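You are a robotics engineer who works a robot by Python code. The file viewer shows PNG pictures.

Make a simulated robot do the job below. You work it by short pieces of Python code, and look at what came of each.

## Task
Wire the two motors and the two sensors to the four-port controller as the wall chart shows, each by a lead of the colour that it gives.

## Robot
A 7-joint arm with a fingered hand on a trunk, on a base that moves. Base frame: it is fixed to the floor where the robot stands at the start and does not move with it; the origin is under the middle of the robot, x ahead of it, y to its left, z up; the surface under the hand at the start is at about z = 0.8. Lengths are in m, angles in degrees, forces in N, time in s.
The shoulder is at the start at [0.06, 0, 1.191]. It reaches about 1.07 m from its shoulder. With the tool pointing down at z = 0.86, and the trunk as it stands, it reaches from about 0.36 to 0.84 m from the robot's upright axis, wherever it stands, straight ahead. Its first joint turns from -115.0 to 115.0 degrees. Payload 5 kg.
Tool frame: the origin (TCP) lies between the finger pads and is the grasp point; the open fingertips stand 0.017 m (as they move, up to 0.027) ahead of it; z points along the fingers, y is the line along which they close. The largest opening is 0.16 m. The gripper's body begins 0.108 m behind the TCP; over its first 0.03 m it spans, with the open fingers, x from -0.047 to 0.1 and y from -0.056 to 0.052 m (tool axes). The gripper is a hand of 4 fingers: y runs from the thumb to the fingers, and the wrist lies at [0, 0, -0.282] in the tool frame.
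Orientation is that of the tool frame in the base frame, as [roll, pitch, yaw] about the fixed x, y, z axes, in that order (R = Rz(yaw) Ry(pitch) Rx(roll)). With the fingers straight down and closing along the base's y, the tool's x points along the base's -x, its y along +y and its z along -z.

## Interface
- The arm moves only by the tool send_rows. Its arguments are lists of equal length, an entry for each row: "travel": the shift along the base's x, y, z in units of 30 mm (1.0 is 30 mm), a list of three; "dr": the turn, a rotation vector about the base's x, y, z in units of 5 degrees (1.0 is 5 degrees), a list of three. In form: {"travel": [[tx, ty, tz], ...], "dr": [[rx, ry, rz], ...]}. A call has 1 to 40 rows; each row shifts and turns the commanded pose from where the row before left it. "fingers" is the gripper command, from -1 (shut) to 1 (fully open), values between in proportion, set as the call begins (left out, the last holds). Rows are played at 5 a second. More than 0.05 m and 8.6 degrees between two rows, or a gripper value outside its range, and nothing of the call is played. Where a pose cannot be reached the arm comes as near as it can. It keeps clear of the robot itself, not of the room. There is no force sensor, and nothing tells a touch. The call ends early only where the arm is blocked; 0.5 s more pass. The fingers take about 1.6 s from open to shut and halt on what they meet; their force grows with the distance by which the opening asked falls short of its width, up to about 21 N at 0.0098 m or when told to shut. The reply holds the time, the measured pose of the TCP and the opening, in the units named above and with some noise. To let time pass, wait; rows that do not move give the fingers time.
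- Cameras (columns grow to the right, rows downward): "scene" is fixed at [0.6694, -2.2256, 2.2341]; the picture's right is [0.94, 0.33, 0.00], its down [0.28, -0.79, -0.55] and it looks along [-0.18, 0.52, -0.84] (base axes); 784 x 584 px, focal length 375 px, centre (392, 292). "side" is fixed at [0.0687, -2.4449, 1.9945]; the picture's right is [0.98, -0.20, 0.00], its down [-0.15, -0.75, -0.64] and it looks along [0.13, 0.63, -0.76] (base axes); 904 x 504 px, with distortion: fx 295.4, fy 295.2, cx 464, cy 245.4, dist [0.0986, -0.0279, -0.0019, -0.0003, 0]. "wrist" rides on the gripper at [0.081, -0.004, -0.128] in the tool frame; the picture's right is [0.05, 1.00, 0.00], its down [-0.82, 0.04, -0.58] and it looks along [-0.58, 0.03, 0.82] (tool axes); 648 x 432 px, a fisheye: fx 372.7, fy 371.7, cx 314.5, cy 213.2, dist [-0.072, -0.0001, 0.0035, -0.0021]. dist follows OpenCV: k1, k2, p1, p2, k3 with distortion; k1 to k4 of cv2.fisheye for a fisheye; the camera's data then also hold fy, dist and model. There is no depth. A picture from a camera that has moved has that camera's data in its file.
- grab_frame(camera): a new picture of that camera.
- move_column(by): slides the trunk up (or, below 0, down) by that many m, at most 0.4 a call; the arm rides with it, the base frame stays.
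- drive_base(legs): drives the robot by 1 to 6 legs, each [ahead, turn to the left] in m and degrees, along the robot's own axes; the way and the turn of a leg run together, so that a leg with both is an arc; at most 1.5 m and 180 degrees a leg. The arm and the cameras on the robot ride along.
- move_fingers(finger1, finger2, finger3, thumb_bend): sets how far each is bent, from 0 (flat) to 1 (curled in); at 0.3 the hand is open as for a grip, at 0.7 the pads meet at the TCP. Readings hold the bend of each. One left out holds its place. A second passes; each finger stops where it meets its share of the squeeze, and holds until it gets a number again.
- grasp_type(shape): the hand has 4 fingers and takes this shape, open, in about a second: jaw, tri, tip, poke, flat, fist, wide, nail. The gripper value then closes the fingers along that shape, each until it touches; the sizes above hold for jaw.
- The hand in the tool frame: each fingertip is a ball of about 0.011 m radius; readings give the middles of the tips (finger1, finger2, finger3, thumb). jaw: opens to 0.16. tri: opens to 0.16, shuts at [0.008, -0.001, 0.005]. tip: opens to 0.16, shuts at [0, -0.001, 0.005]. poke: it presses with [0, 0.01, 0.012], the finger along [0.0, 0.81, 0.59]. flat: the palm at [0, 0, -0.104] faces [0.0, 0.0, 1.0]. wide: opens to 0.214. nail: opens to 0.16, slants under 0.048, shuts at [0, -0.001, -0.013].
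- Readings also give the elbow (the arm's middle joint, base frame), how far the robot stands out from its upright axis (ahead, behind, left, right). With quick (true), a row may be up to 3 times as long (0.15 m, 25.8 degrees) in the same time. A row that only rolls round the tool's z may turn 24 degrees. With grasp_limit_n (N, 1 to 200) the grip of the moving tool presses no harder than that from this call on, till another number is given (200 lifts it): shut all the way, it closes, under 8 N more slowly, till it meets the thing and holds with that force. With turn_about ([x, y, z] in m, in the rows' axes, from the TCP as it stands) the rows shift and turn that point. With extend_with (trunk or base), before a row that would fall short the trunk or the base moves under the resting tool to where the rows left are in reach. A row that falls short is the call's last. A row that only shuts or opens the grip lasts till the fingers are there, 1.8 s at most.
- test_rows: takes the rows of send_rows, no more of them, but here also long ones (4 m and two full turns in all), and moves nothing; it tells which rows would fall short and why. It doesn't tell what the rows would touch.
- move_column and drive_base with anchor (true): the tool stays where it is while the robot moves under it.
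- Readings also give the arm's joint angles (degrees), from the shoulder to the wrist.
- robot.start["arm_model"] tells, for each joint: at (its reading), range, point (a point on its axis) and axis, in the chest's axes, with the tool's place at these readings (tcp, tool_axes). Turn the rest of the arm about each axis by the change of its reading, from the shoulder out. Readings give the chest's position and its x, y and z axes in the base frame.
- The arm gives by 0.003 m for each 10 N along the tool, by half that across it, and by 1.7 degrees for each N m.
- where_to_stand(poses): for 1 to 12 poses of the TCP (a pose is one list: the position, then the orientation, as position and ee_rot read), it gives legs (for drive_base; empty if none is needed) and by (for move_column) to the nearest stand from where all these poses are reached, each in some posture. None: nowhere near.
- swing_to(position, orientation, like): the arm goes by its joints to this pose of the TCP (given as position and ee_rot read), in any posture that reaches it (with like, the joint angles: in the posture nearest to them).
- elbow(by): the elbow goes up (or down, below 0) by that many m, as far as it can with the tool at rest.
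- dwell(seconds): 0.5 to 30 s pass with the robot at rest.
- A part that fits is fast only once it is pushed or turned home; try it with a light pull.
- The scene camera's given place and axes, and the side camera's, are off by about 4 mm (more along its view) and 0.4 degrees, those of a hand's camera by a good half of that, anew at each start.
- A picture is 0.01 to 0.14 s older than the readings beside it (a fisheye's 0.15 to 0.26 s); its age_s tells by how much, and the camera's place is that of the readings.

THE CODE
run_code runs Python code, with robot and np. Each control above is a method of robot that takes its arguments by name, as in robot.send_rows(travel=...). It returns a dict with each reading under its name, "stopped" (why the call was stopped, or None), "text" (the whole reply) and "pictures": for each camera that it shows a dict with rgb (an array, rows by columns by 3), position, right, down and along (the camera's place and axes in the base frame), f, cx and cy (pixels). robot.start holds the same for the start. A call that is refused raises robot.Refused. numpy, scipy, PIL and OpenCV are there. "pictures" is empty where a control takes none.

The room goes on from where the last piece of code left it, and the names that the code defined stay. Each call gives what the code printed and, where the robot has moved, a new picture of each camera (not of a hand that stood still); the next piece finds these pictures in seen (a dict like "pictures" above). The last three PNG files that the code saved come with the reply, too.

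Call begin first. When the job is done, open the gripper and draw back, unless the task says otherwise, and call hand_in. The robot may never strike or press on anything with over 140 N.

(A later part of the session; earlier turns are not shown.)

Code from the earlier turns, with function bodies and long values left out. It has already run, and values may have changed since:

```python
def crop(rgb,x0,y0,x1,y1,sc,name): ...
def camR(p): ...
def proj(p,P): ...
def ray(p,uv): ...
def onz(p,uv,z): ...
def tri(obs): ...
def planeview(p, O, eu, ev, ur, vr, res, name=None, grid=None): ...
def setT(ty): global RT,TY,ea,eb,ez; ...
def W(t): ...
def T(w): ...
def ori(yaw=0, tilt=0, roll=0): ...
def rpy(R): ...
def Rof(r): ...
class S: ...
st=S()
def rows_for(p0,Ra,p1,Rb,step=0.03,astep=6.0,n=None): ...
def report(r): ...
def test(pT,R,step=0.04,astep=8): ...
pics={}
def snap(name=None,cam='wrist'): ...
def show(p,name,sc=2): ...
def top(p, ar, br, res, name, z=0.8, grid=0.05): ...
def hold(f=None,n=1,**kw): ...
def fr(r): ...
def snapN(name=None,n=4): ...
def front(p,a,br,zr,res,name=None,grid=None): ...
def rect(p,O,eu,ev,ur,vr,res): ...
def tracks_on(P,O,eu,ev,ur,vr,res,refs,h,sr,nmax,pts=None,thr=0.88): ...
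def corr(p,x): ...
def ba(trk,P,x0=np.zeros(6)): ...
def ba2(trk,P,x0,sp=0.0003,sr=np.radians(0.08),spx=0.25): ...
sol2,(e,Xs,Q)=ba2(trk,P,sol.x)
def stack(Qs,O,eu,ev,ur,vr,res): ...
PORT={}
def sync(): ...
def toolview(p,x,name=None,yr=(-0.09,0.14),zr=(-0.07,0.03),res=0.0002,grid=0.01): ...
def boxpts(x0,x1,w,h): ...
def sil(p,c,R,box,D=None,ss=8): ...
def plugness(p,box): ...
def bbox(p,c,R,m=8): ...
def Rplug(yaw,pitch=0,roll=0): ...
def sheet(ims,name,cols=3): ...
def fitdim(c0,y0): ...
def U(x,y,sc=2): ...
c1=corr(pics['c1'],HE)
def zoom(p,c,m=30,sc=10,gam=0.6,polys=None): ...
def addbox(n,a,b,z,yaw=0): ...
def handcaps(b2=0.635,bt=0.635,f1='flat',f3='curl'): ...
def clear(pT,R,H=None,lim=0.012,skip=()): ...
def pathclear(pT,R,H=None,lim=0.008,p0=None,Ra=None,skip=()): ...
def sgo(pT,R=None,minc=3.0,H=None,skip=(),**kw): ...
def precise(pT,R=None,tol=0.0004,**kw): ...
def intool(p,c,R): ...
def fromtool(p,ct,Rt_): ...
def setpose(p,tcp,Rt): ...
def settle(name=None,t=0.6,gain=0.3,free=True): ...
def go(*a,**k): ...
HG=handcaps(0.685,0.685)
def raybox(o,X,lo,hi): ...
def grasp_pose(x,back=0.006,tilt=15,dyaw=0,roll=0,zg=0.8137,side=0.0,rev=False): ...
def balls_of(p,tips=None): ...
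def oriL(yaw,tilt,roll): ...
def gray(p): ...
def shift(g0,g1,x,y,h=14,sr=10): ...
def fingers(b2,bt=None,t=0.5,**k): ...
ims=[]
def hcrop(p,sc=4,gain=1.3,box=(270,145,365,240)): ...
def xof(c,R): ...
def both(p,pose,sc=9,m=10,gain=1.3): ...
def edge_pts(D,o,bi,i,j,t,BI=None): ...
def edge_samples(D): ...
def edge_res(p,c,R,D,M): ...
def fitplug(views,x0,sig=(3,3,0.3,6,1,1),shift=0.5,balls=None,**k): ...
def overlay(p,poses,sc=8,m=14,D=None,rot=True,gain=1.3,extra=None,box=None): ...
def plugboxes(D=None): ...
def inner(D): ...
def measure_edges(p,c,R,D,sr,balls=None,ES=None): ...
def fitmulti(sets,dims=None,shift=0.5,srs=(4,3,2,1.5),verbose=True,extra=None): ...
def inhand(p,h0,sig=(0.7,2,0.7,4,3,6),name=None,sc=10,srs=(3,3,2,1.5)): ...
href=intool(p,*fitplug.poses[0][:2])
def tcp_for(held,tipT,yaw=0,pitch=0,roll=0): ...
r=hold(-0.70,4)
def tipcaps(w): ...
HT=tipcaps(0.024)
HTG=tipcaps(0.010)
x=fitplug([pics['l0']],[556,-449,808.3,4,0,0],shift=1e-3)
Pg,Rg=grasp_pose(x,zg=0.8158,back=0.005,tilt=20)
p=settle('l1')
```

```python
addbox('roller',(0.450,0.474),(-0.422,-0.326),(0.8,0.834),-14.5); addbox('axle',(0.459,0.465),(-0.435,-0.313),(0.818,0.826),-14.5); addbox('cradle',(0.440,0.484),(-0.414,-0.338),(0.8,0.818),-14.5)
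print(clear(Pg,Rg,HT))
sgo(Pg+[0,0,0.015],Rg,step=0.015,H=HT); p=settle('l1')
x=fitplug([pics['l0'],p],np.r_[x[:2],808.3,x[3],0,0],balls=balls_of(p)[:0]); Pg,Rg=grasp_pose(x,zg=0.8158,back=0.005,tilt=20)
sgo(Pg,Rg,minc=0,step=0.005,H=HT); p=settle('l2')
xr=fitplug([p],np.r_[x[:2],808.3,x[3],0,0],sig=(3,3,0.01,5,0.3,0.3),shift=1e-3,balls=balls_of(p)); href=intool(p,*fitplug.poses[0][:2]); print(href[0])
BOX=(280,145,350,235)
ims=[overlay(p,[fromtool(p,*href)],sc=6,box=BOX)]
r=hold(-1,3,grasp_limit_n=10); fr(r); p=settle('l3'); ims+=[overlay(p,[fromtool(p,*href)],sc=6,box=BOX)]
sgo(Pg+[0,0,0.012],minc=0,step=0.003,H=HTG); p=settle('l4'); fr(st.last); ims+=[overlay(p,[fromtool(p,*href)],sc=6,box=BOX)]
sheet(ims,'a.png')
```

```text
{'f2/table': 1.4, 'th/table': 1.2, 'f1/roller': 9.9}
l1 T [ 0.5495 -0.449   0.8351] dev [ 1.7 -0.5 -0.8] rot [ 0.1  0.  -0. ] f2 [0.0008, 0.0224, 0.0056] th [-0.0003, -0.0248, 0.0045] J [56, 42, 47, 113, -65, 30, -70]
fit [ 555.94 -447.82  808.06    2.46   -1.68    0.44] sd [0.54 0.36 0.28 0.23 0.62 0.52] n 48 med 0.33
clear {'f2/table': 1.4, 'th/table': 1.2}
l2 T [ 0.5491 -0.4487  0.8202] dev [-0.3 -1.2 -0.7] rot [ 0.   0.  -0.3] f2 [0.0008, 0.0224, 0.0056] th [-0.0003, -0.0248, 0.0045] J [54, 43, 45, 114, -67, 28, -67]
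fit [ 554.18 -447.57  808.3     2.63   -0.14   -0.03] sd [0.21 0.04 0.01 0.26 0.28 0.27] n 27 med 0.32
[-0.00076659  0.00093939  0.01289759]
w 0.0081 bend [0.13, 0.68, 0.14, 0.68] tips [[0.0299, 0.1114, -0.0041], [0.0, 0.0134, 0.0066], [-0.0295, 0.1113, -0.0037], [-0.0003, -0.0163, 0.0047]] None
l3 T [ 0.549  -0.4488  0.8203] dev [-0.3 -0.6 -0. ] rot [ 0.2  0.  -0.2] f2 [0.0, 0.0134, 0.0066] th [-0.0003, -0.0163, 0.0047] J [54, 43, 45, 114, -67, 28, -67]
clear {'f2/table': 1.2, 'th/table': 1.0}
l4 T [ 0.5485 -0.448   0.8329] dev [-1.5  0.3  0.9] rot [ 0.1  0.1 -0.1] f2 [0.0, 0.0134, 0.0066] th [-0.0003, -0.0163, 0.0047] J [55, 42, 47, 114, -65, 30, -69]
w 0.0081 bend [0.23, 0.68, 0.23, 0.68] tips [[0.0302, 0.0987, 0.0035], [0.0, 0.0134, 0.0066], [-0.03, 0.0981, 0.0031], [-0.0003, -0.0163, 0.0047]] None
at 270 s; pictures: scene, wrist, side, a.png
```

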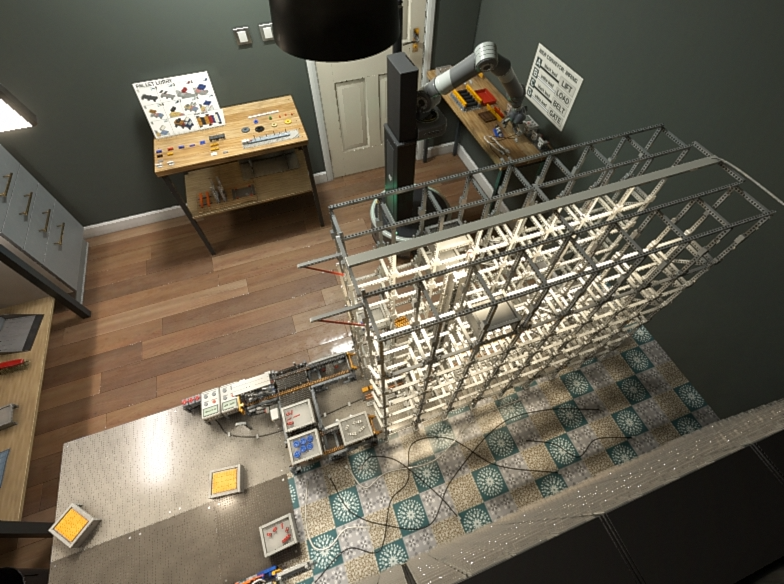

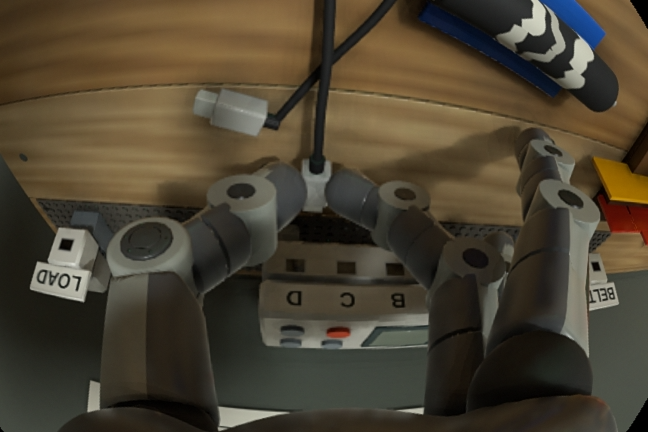

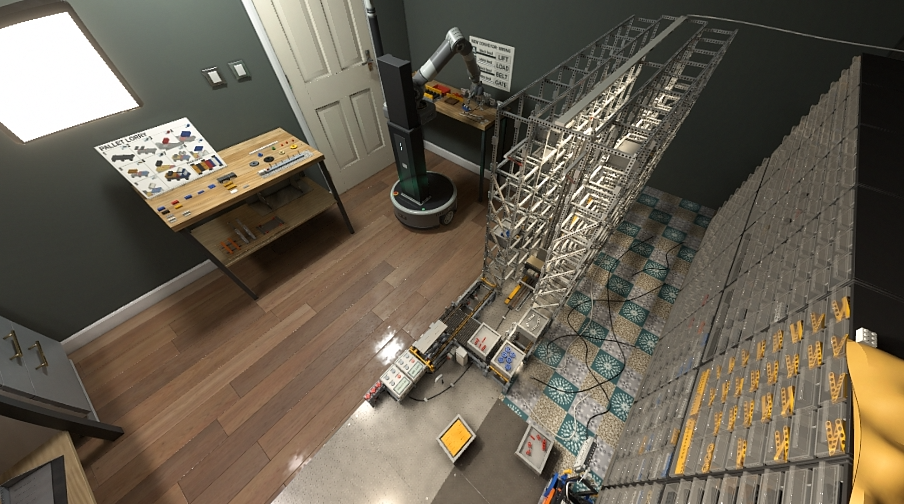

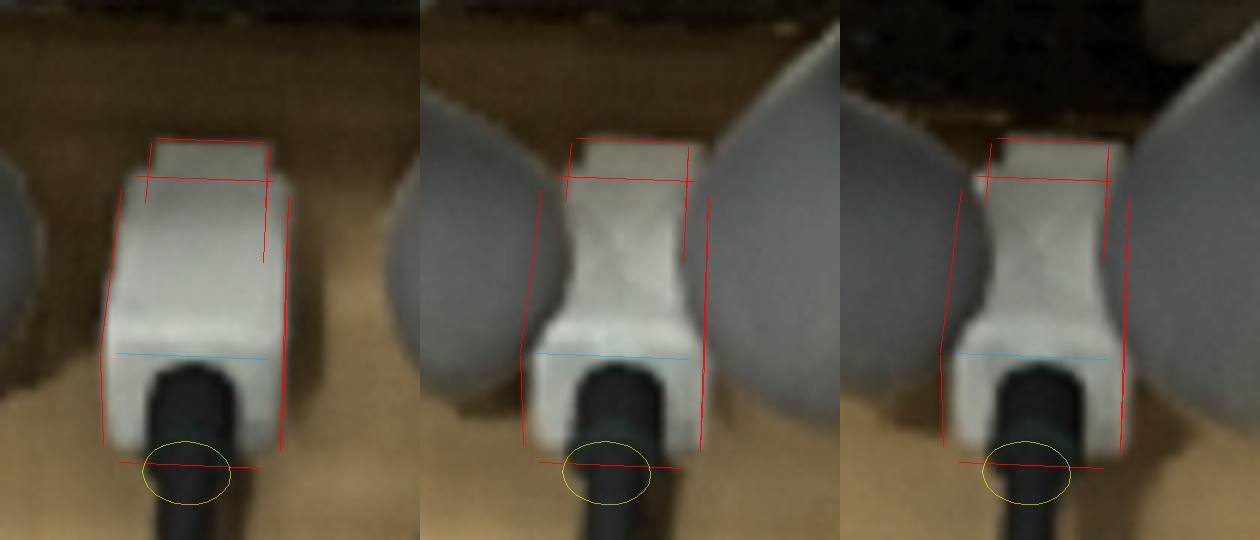

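```python
ims=[]
r=hold(-0.955,3); fr(r)
for i in range(3):
    p=settle('l5',1.5); fr(st.last); ims+=[overlay(p,[fromtool(p,*href)],sc=6,box=BOX)]
sheet(ims,'a.png')
```

```text
w 0.0074 bend [0.23, 0.68, 0.23, 0.69] tips [[0.0302, 0.0987, 0.0035], [0.0003, 0.0153, 0.0059], [-0.03, 0.0981, 0.0031], [-0.0003, -0.0163, 0.0047]] None
l5 T [ 0.5483 -0.4479  0.8331] dev [-1.   0.2  0.6] rot [ 0.1  0.1 -0.1] f2 [0.0003, 0.0153, 0.0059] th [-0.0003, -0.0163, 0.0047] J [55, 42, 47, 114, -65, 30, -69]
w 0.0079 bend [0.23, 0.68, 0.23, 0.68] tips [[0.0302, 0.0987, 0.0035], [0.0003, 0.0153, 0.0059], [-0.03, 0.0981, 0.0031], [-0.0003, -0.0163, 0.0047]] None
l5 T [ 0.5483 -0.4479  0.8331] dev [-1.   0.2  0.6] rot [ 0.1  0.1 -0.1] f2 [0.0003, 0.0153, 0.0059] th [-0.0003, -0.0163, 0.0047] J [55, 42, 47, 114, -65, 30, -69]
w 0.0069 bend [0.23, 0.68, 0.23, 0.68] tips [[0.0302, 0.0987, 0.0035], [0.0003, 0.0153, 0.0059], [-0.03, 0.0981, 0.0031], [-0.0003, -0.0163, 0.0047]] None
l5 T [ 0.5483 -0.4479  0.8331] dev [-1.   0.2  0.6] rot [ 0.1  0.1 -0.1] f2 [0.0003, 0.0153, 0.0059] th [-0.0003, -0.0163, 0.0047] J [55, 42, 47, 114, -65, 30, -69]
w 0.0069 bend [0.23, 0.68, 0.23, 0.68] tips [[0.0302, 0.0987, 0.0035], [0.0003, 0.0153, 0.0059], [-0.03, 0.0981, 0.0031], [-0.0003, -0.0163, 0.0047]] None
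at 276 s; pictures: scene, wrist, side, a.png
```

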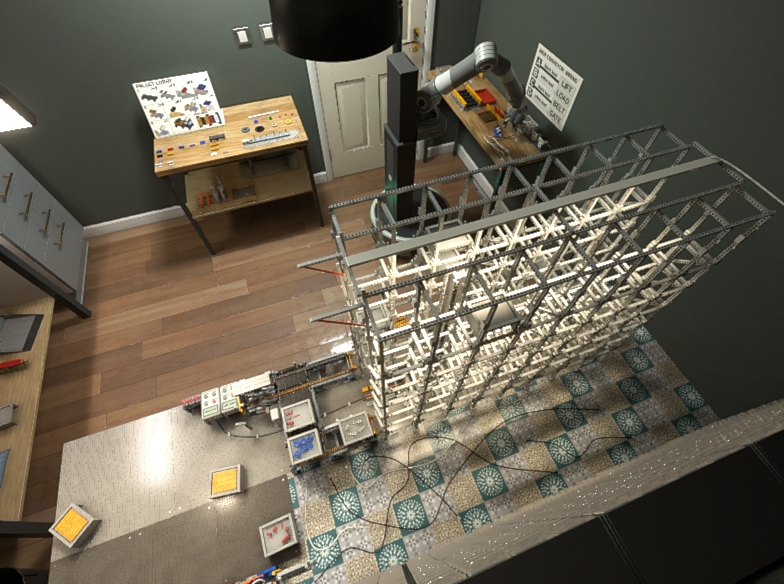

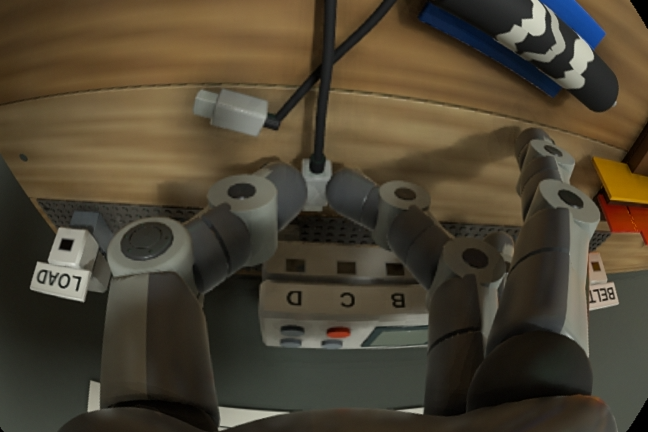

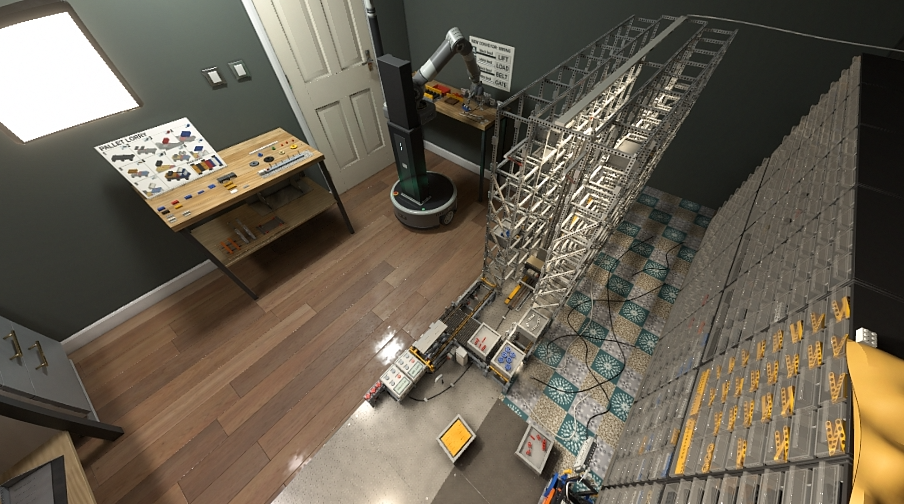

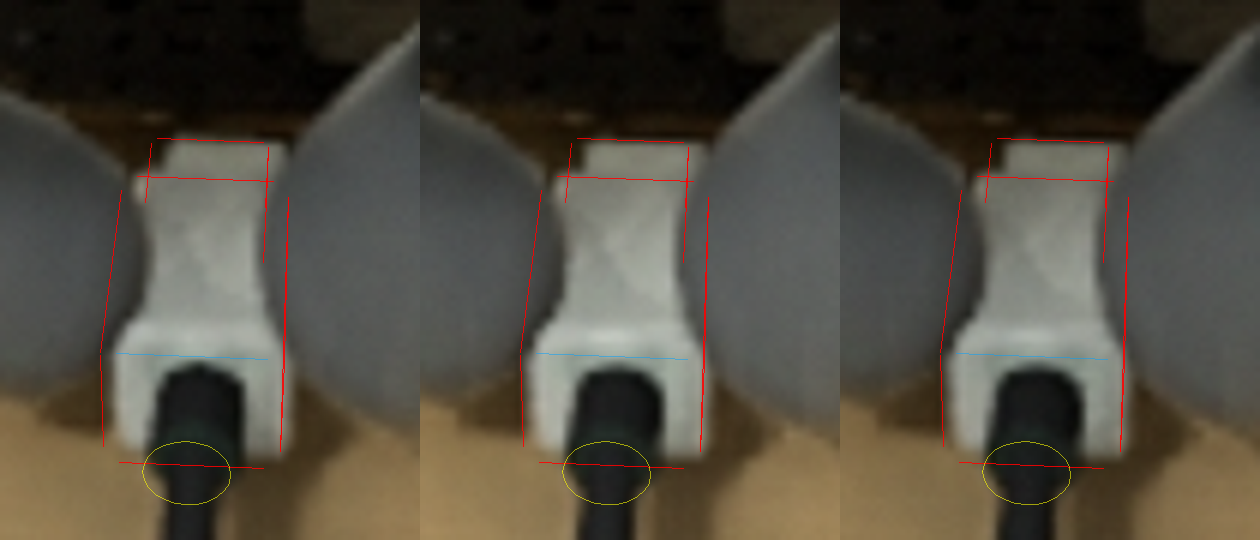

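```python
ims=[]
r=robot.move_fingers(finger1=0,finger3=0); fr(r)
for i in range(3):
    p=settle('l6',1.5); fr(st.last); ims+=[overlay(p,[fromtool(p,*href)],sc=6,box=BOX)]
sheet(ims,'a.png')
```

```text
w 0.1185 bend [0.11, 0.68, 0.11, 0.68] tips [[0.0301, 0.1138, -0.0062], [0.0003, 0.0153, 0.0059], [-0.0301, 0.1137, -0.0059], [-0.0003, -0.0163, 0.0047]] None
l6 T [ 0.5483 -0.4479  0.8331] dev [-1.   0.2  0.6] rot [ 0.1  0.1 -0.1] f2 [0.0003, 0.0153, 0.0059] th [-0.0003, -0.0163, 0.0047] J [55, 42, 47, 114, -65, 30, -69]
w 0.1207 bend [0.09, 0.68, 0.1, 0.68] tips [[0.0305, 0.1163, -0.0079], [0.0003, 0.0153, 0.0059], [-0.0304, 0.1146, -0.0071], [-0.0003, -0.0163, 0.0047]] None
l6 T [ 0.5483 -0.4479  0.8331] dev [-1.   0.2  0.6] rot [ 0.1  0.1 -0.1] f2 [0.0003, 0.0153, 0.0059] th [-0.0003, -0.0163, 0.0047] J [55, 42, 47, 114, -65, 30, -69]
w 0.1207 bend [0.09, 0.68, 0.1, 0.68] tips [[0.0305, 0.1163, -0.0079], [0.0003, 0.0153, 0.0059], [-0.0304, 0.1146, -0.0071], [-0.0003, -0.0163, 0.0047]] None
l6 T [ 0.5483 -0.4479  0.8331] dev [-1.   0.2  0.6] rot [ 0.1  0.1 -0.1] f2 [0.0003, 0.0153, 0.0059] th [-0.0003, -0.0163, 0.0047] J [55, 42, 47, 114, -65, 30, -69]
w 0.1207 bend [0.09, 0.68, 0.1, 0.68] tips [[0.0305, 0.1163, -0.0079], [0.0003, 0.0153, 0.0059], [-0.0304, 0.1146, -0.0071], [-0.0003, -0.0163, 0.0047]] None
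at 281 s; pictures: scene, wrist, side, a.png
```

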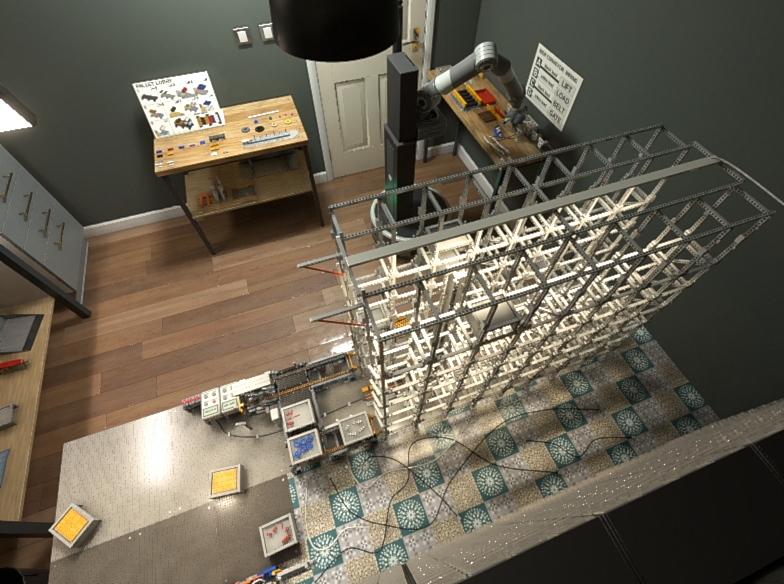

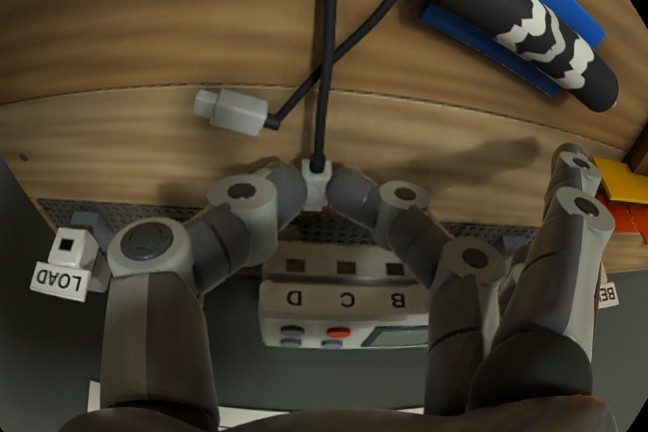

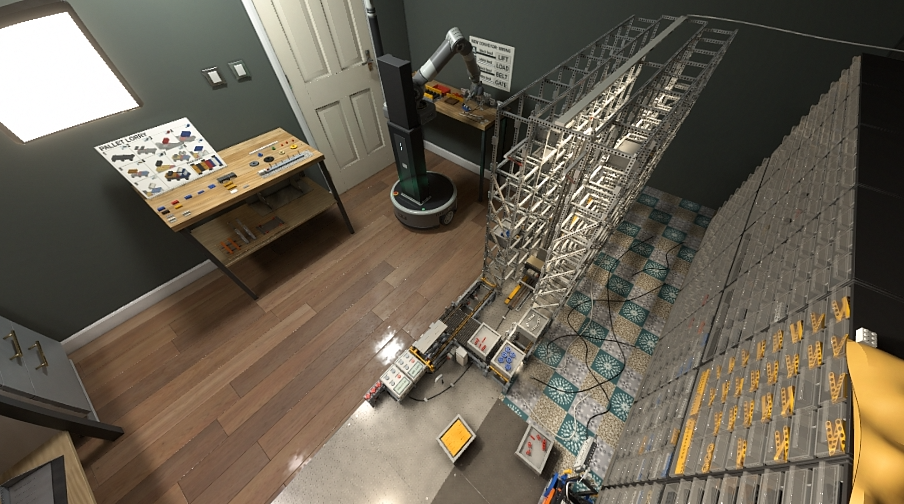

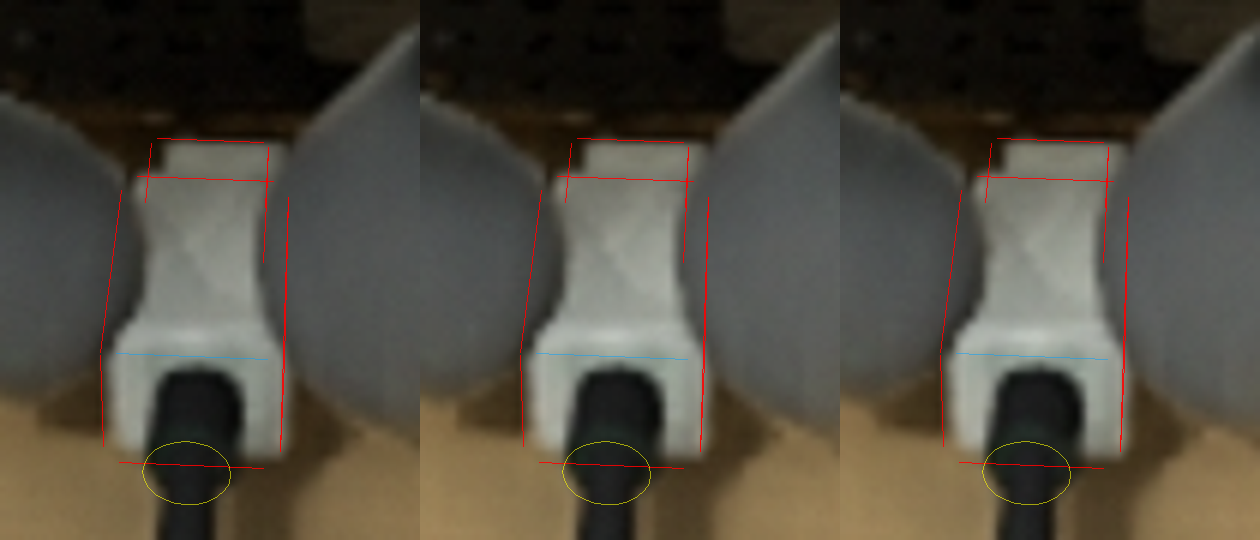

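```python
def capsfrom(tips):
    t=np.array(tips); y2=t[1,1]; yt=t[3,1]; dz2=t[1,2]-0.006; dzt=t[3,2]-0.004
    C={'f2':[([0,y2,0.006+dz2],0.011),([0,y2+0.020,-0.013+dz2],0.0115),([0,0.055+(y2-0.019)*0.55,-0.049],0.0125),([0,0.045,-0.11],0.014)],
       'th':[([0,yt,0.004+dzt],0.013),([0,yt-0.010,-0.019+dzt],0.0135),([0,-0.056+(yt+0.021)*0.55,-0.052],0.0155),([0,-0.04,-0.115],0.016)],
       'palm':[([-0.025,0,-0.135],0.031),([0.03,0,-0.135],0.031),([0.081,-0.004,-0.128],0.022)],'palm2':[([0,-0.03,-0.135],0.035),([0,0.03,-0.135],0.035)],'arm':[([0,0,-0.15],0.045),([0,0,-0.30],0.06)]}
    for nm,x,k in [('f1',0.03,0),('f3',-0.03,2)]:
        C[nm]=[([x,t[k,1],t[k,2]],0.0115),([x,0.045,-0.11],0.014)] if t[k,1]>0.05 else [([x,-0.025,-0.053],0.012),([x,0.003,-0.041],0.0115),([x,0.042,-0.05],0.0125),([x,0.045,-0.11],0.014)]
    pts=[];rs=[];ns=[]
    for n,c in C.items():
        for (p0,r0),(p1,r1) in zip(c[:-1],c[1:]):
            k=int(np.ceil(np.linalg.norm(np.subtract(p1,p0))/0.003))
            for t_ in np.linspace(0,1,k+1): pts.append(np.array(p0)*(1-t_)+np.array(p1)*t_); rs.append(r0*(1-t_)+r1*t_); ns.append(n)
    return np.array(pts),np.array(rs),np.array(ns)
def sgo(pT,R=None,minc=3.0,H=None,skip=(),**kw):
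    R=st.R if R is None else R; c=pathclear(pT,R,H or capsfrom(st.last['fingertips']),skip=skip)
    if c: print('clear',c)
    if c and min(c.values())<minc: raise RuntimeError('too close')
    return go(pT,R,**kw)
def holding(p,h):
    uv=proj(p,fromtool(p,*h)[0]+p['Rt']@h[1]@np.array([-0.015,0,0])).astype(int); v=p['rgb'][uv[1]-2:uv[1]+3,uv[0]-2:uv[0]+3].mean((0,1))
    return v
held=inhand(pics['l6'],href,sig=(0.5,2,0.7,3,2,4),name='a.png',sc=9)
Pq,Rq=tcp_for(held,PORT['LIFT']+[0.008,0,0]); print('home',clear(Pq,Rq,capsfrom(st.last['fingertips'])))
sgo([0.55,-0.448,0.90],step=0.01); p=settle('l7'); print(holding(p,held))
sgo([0.545,-0.38,0.91],Rq,step=0.01); p=settle('l8'); print(holding(p,held)); show(p,'b.png',1.5)
crop(snap(cam='scene')['rgb'],470,90,560,170,10,'c.png')
```

```text
fit [ 553.76 -447.29  821.51    1.06   -2.39   -1.02] sd [0.42 0.1  0.39 0.64 0.74 2.53] n 9 med 0.16
in tool mm [-1.25  0.4  12.73] yaw,pitch,roll vs hand [ -1.3 -22.3  -1.6]
home {'f3/BELTlab': -5.3, 'f3/BELTbody': 7.9, 'f2/LIFT': 4.1, 'th/LIFT': 2.2, 'f2/LIFTlab': 7.2, 'th/LIFTlab': 4.7, 'f2/LIFTbody': 9.7, 'th/LIFTbody': 7.5, 'f1/red': -2.7, 'f1/redtab': -10.7}
l7 T [ 0.55   -0.4477  0.9004] dev [-0.1  0.6  0.8] rot [ 0.1  0.  -0.1] f2 [0.0003, 0.0153, 0.0059] th [-0.0003, -0.0163, 0.0047] J [62, 38, 56, 112, -59, 38, -79]
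[24.56 28.88 26.64]
l8 T [ 0.5448 -0.3808  0.9103] dev [-0.5 -1.6  0.6] rot [-0.1  0.2 -0.1] f2 [0.0003, 0.0153, 0.0059] th [-0.0003, -0.0163, 0.0047] J [57, 33, 56, 117, -60, 33, -66]
[19.72 22.52 20.48]
at 286 s; pictures: scene, wrist, side, a.png, b.png, c.png
```

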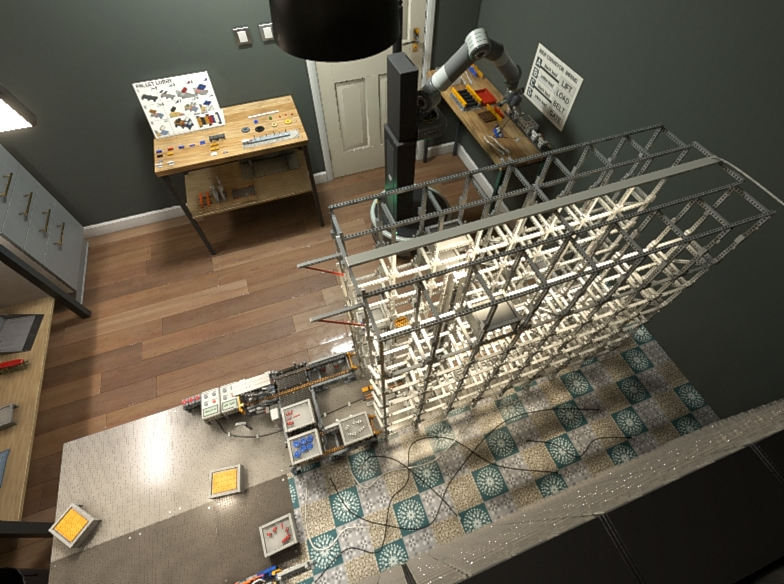

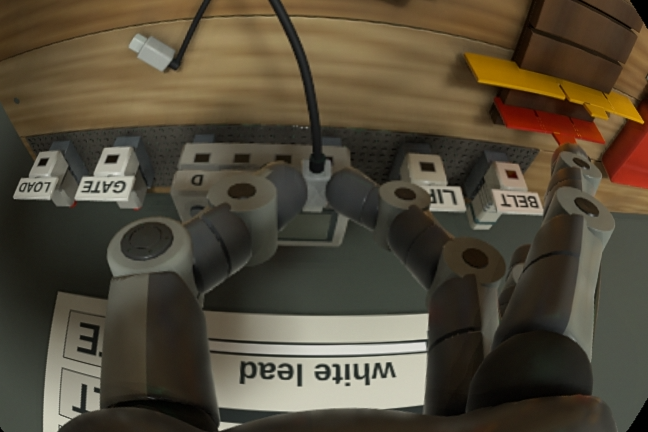

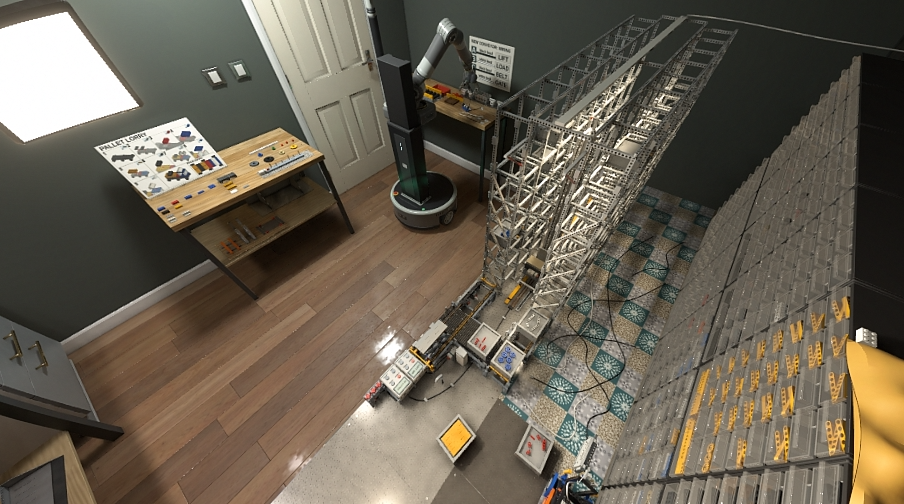

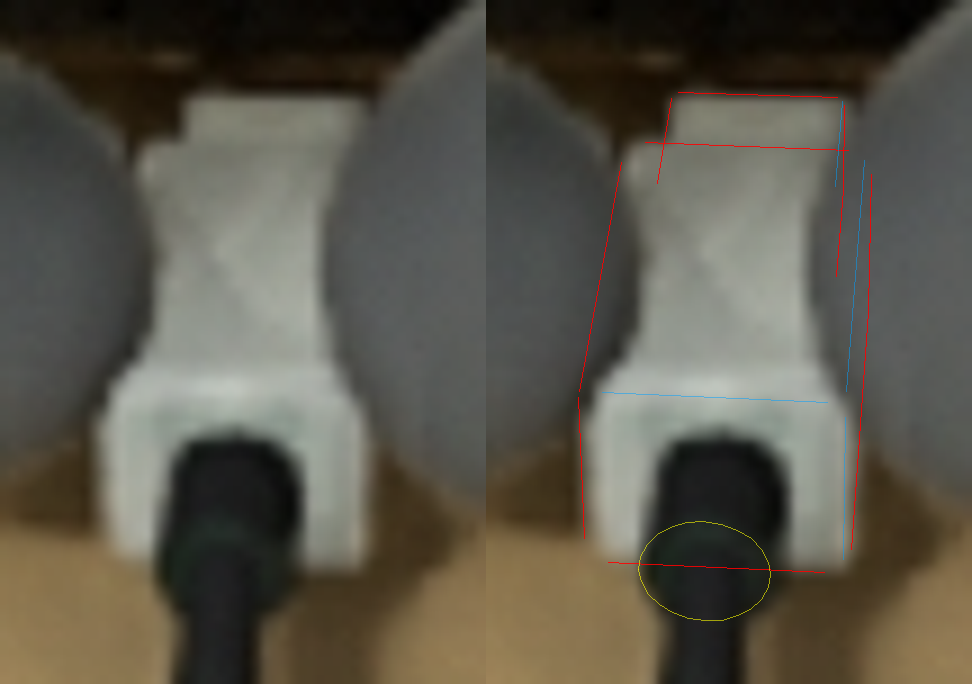

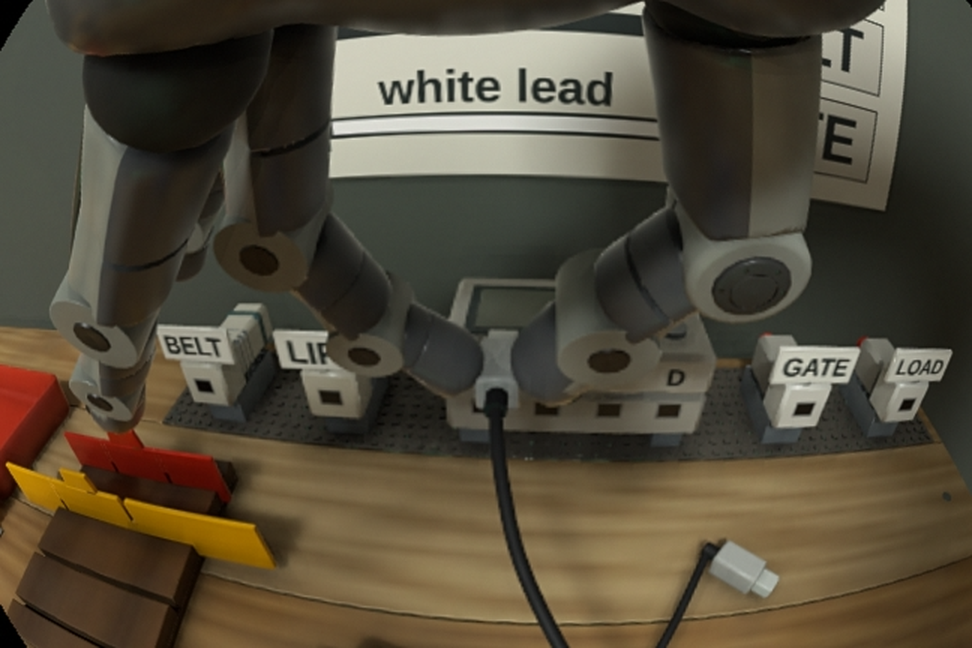

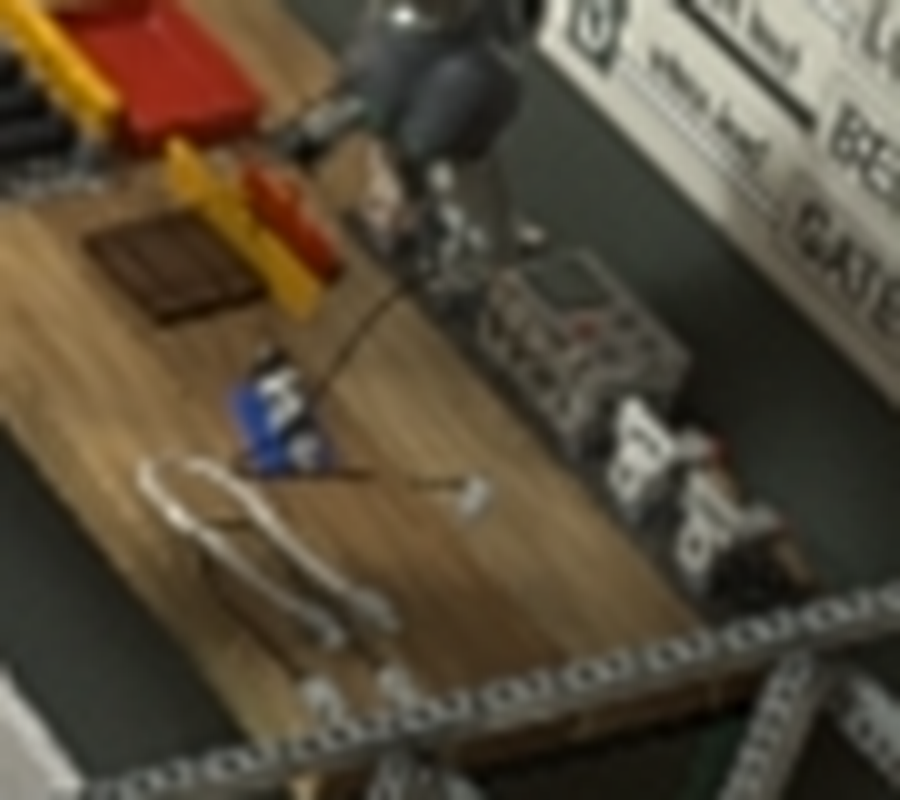

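```python
sgo([0.54,-0.42,0.86],step=0.01); p=settle('l9')
r=robot.move_fingers(finger1=0); p=settle(t=1.5); fr(st.last); ims=[overlay(p,[fromtool(p,*held)],sc=6,box=BOX)]
r=robot.move_fingers(finger3=0.55); p=settle(t=2); fr(st.last)
r=robot.move_fingers(finger3=0.66); p=settle(t=1); fr(st.last); ims+=[overlay(p,[fromtool(p,*held)],sc=6,box=BOX)]; show(p,'b.png',1.5)
sheet(ims,'a.png')
```

```text
l9 T [ 0.5399 -0.4205  0.8599] dev [-0.1 -1.  -0.2] rot [-0.1  0.1 -0. ] f2 [0.0003, 0.0153, 0.0059] th [-0.0003, -0.0163, 0.0047] J [56, 37, 49, 118, -64, 27, -64]
None T [ 0.5399 -0.4206  0.8599] dev [-0.1 -0.6 -0.1] rot [-0.   0.1 -0. ] f2 [0.0003, 0.0153, 0.0059] th [-0.0003, -0.0163, 0.0047] J [56, 37, 49, 118, -64, 27, -64]
w 0.1283 bend [0.03, 0.68, 0.03, 0.68] tips [[0.0296, 0.1235, -0.0145], [0.0003, 0.0153, 0.0059], [-0.03, 0.1227, -0.0133], [-0.0003, -0.0163, 0.0047]] None
None T [ 0.5399 -0.4206  0.8599] dev [-0.1 -0.7 -0.1] rot [-0.   0.1 -0. ] f2 [0.0003, 0.0153, 0.0059] th [-0.0003, -0.0163, 0.0047] J [56, 37, 49, 118, -64, 27, -64]
w 0.1312 bend [0.0, 0.68, 0.2, 0.68] tips [[0.0299, 0.1259, -0.0159], [0.0003, 0.0153, 0.0059], [-0.0301, 0.1028, 0.0019], [-0.0003, -0.0163, 0.0047]] None
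None T [ 0.5399 -0.4206  0.8599] dev [-0.1 -0.7 -0.1] rot [-0.   0.1 -0. ] f2 [0.0003, 0.0153, 0.0059] th [-0.0003, -0.0163, 0.0047] J [56, 37, 49, 118, -64, 27, -64]
w 0.1312 bend [0.0, 0.68, 0.32, 0.68] tips [[0.0299, 0.1259, -0.0159], [0.0003, 0.0153, 0.0059], [-0.0299, 0.0852, 0.0107], [-0.0003, -0.0163, 0.0047]] None
at 296 s; pictures: scene, wrist, side, b.png, a.png
```

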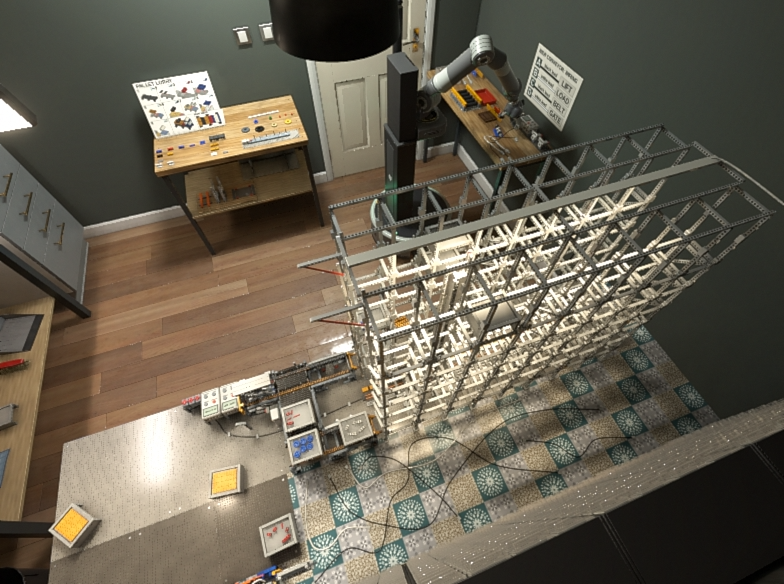

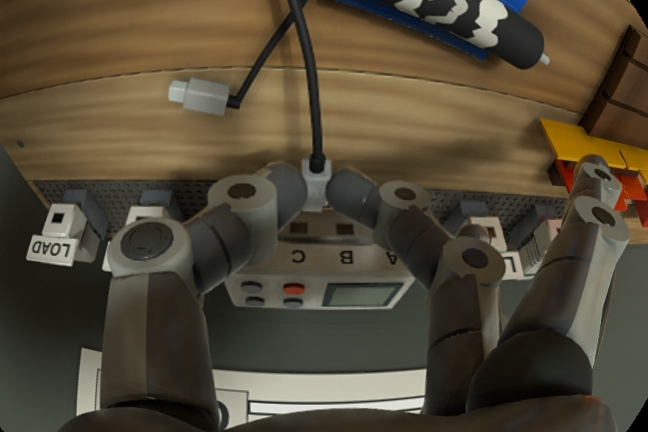

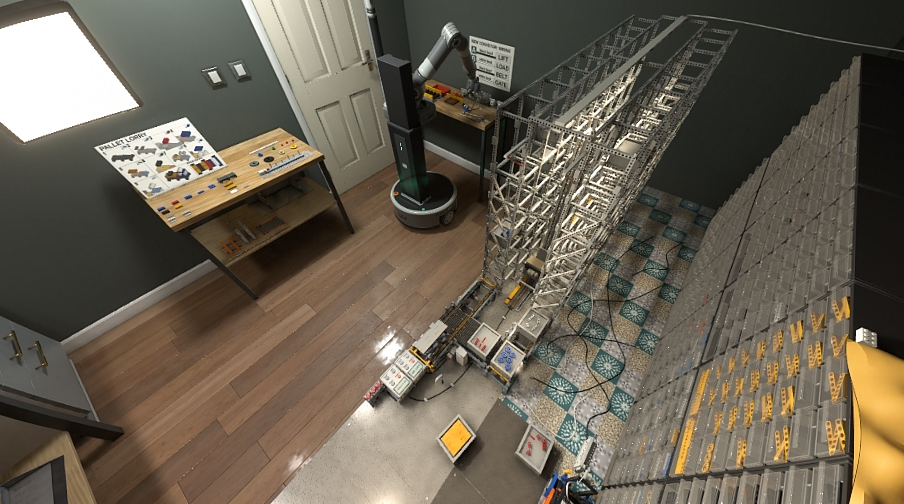

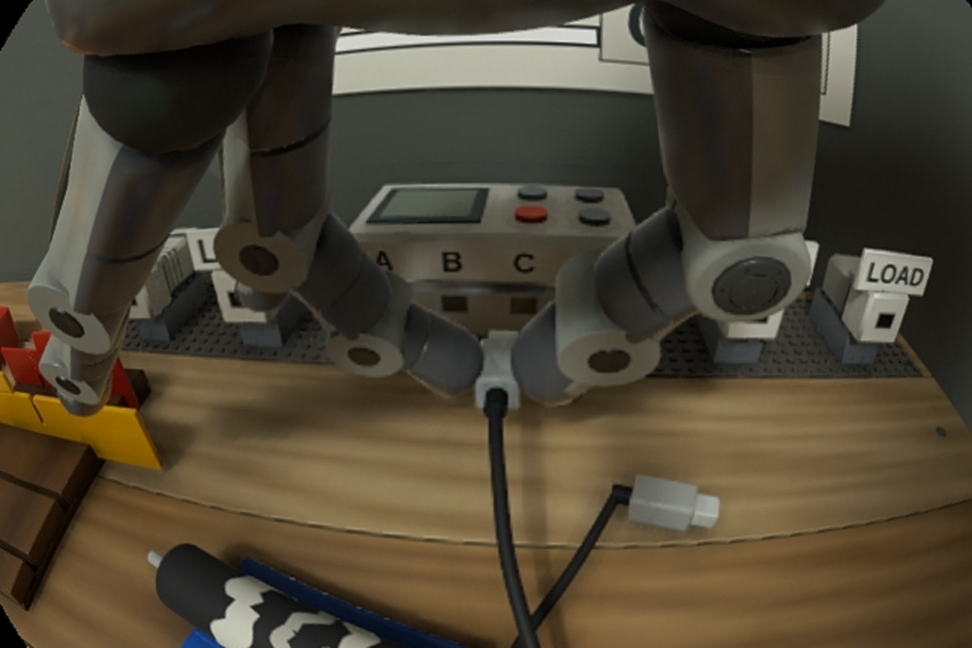

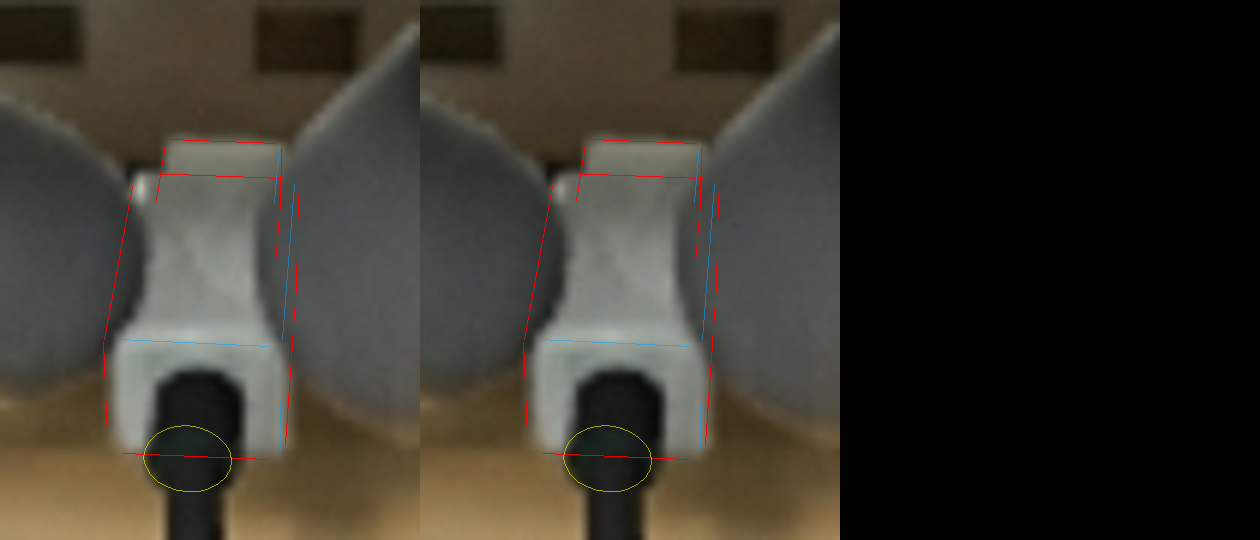

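```python
for i in range(4):
    r=robot.move_fingers(finger3=0); p=settle(t=2); fr(st.last)
    if st.last['bend'][2]<0.015: break
H=capsfrom(st.last['fingertips'])
held=inhand(p,href,sig=(0.5,2,0.7,3,1.5,4),name='a.png',sc=9)
for n in ['LIFT','A']:
  for ro in [0,3]:
    for dp in [0.003,0.008]:
        Pq,Rq=tcp_for(held,PORT[n]+[dp,0,0],roll=ro); print(n,ro,dp,clear(Pq,Rq,H,0.008))
def U(x,y,sc=2): return np.array([647.5-x/sc,431.5-y/sc])
sheet([front(q,0.5555,(-0.28,-0.12),(0.80,0.86),0.00025,grid=0.01) for q in [Q['k6'],c1,pics['j7'],Q['k2']]],'b.png',2)
```

```text
None T [ 0.5399 -0.4206  0.8599] dev [-0.1 -0.7 -0.1] rot [-0.   0.1 -0. ] f2 [0.0003, 0.0153, 0.0059] th [-0.0003, -0.0163, 0.0047] J [56, 37, 49, 118, -64, 27, -64]
w 0.1312 bend [0.0, 0.68, 0.22, 0.68] tips [[0.0299, 0.1259, -0.0159], [0.0003, 0.0153, 0.0059], [-0.0302, 0.0978, 0.0041], [-0.0003, -0.0163, 0.0047]] None
None T [ 0.5399 -0.4206  0.8599] dev [-0.1 -0.7 -0.1] rot [-0.   0.1 -0. ] f2 [0.0003, 0.0153, 0.0059] th [-0.0003, -0.0163, 0.0047] J [56, 37, 49, 118, -64, 27, -64]
w 0.1312 bend [0.0, 0.68, 0.18, 0.68] tips [[0.0299, 0.1259, -0.0159], [0.0003, 0.0153, 0.0059], [-0.0302, 0.1034, 0.0006], [-0.0003, -0.0163, 0.0047]] None
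None T [ 0.5399 -0.4206  0.8599] dev [-0.1 -0.6 -0.1] rot [-0.   0.1 -0. ] f2 [0.0003, 0.0153, 0.0059] th [-0.0003, -0.0163, 0.0047] J [56, 37, 49, 118, -64, 27, -64]
w 0.1312 bend [0.0, 0.68, 0.18, 0.68] tips [[0.0299, 0.1259, -0.0159], [0.0003, 0.0153, 0.0059], [-0.0302, 0.1034, 0.0006], [-0.0003, -0.0163, 0.0047]] None
None T [ 0.5399 -0.4206  0.8599] dev [-0.1 -0.7 -0.1] rot [-0.   0.1 -0. ] f2 [0.0003, 0.0153, 0.0059] th [-0.0003, -0.0163, 0.0047] J [56, 37, 49, 118, -64, 27, -64]
w 0.1312 bend [0.0, 0.68, 0.18, 0.68] tips [[0.0299, 0.1259, -0.0159], [0.0003, 0.0153, 0.0059], [-0.0302, 0.1034, 0.0006], [-0.0003, -0.0163, 0.0047]] None
fit [ 545.89 -420.22  848.68    0.17   -0.24   -0.6 ] sd [0.43 0.1  0.38 0.65 0.83 2.6 ] n 9 med 0.1
in tool mm [-1.31  0.1  12.64] yaw,pitch,roll vs hand [ -1.1 -22.3  -2. ]
LIFT 0 0.003 {'f3/BELT': 5.1, 'f3/BELTlab': -12.2, 'f3/BELTbody': -2.6, 'th/LIFT': 7.1, 'f1/red': 6.0, 'f1/redtab': 2.2}
LIFT 0 0.008 {'f3/BELT': 5.1, 'f3/BELTlab': -12.2, 'f3/BELTbody': -4.0, 'f2/LIFT': 4.1, 'th/LIFT': 2.2, 'f2/LIFTlab': 7.1, 'th/LIFTlab': 4.9, 'th/LIFTbody': 7.6, 'f1/red': 5.8, 'f1/redtab': 2.0}
LIFT 3 0.003 {'f3/BELT': 7.3, 'f3/BELTlab': -12.8, 'f3/BELTbody': -2.0, 'th/LIFT': 7.2, 'f1/redtab': 6.7}
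LIFT 3 0.008 {'f3/BELT': 7.3, 'f3/BELTlab': -11.2, 'f3/BELTbody': -2.6, 'f2/LIFT': 4.0, 'th/LIFT': 2.3, 'f2/LIFTlab': 6.8, 'th/LIFTlab': 5.3, 'th/LIFTbody': 7.6, 'f1/redtab': 6.5}
A 0 0.003 {'th/ctrl': 6.9, 'f3/LIFT': 7.1, 'f3/LIFTlab': -11.3, 'f3/LIFTbody': -0.7, 'f1/red': 6.3}
A 0 0.008 {'f2/ctrl': 4.0, 'th/ctrl': 1.9, 'f3/LIFT': 7.1, 'f3/LIFTlab': -12.2, 'f3/LIFTbody': -2.1, 'f1/red': 6.0}
A 3 0.003 {'th/ctrl': 6.9, 'f3/LIFTlab': -12.2, 'f3/LIFTbody': -0.2}
A 3 0.008 {'f2/ctrl': 4.0, 'th/ctrl': 1.9, 'f3/LIFTlab': -11.2, 'f3/LIFTbody': -0.7}
at 308 s; pictures: scene, wrist, side, a.png, b.png
```

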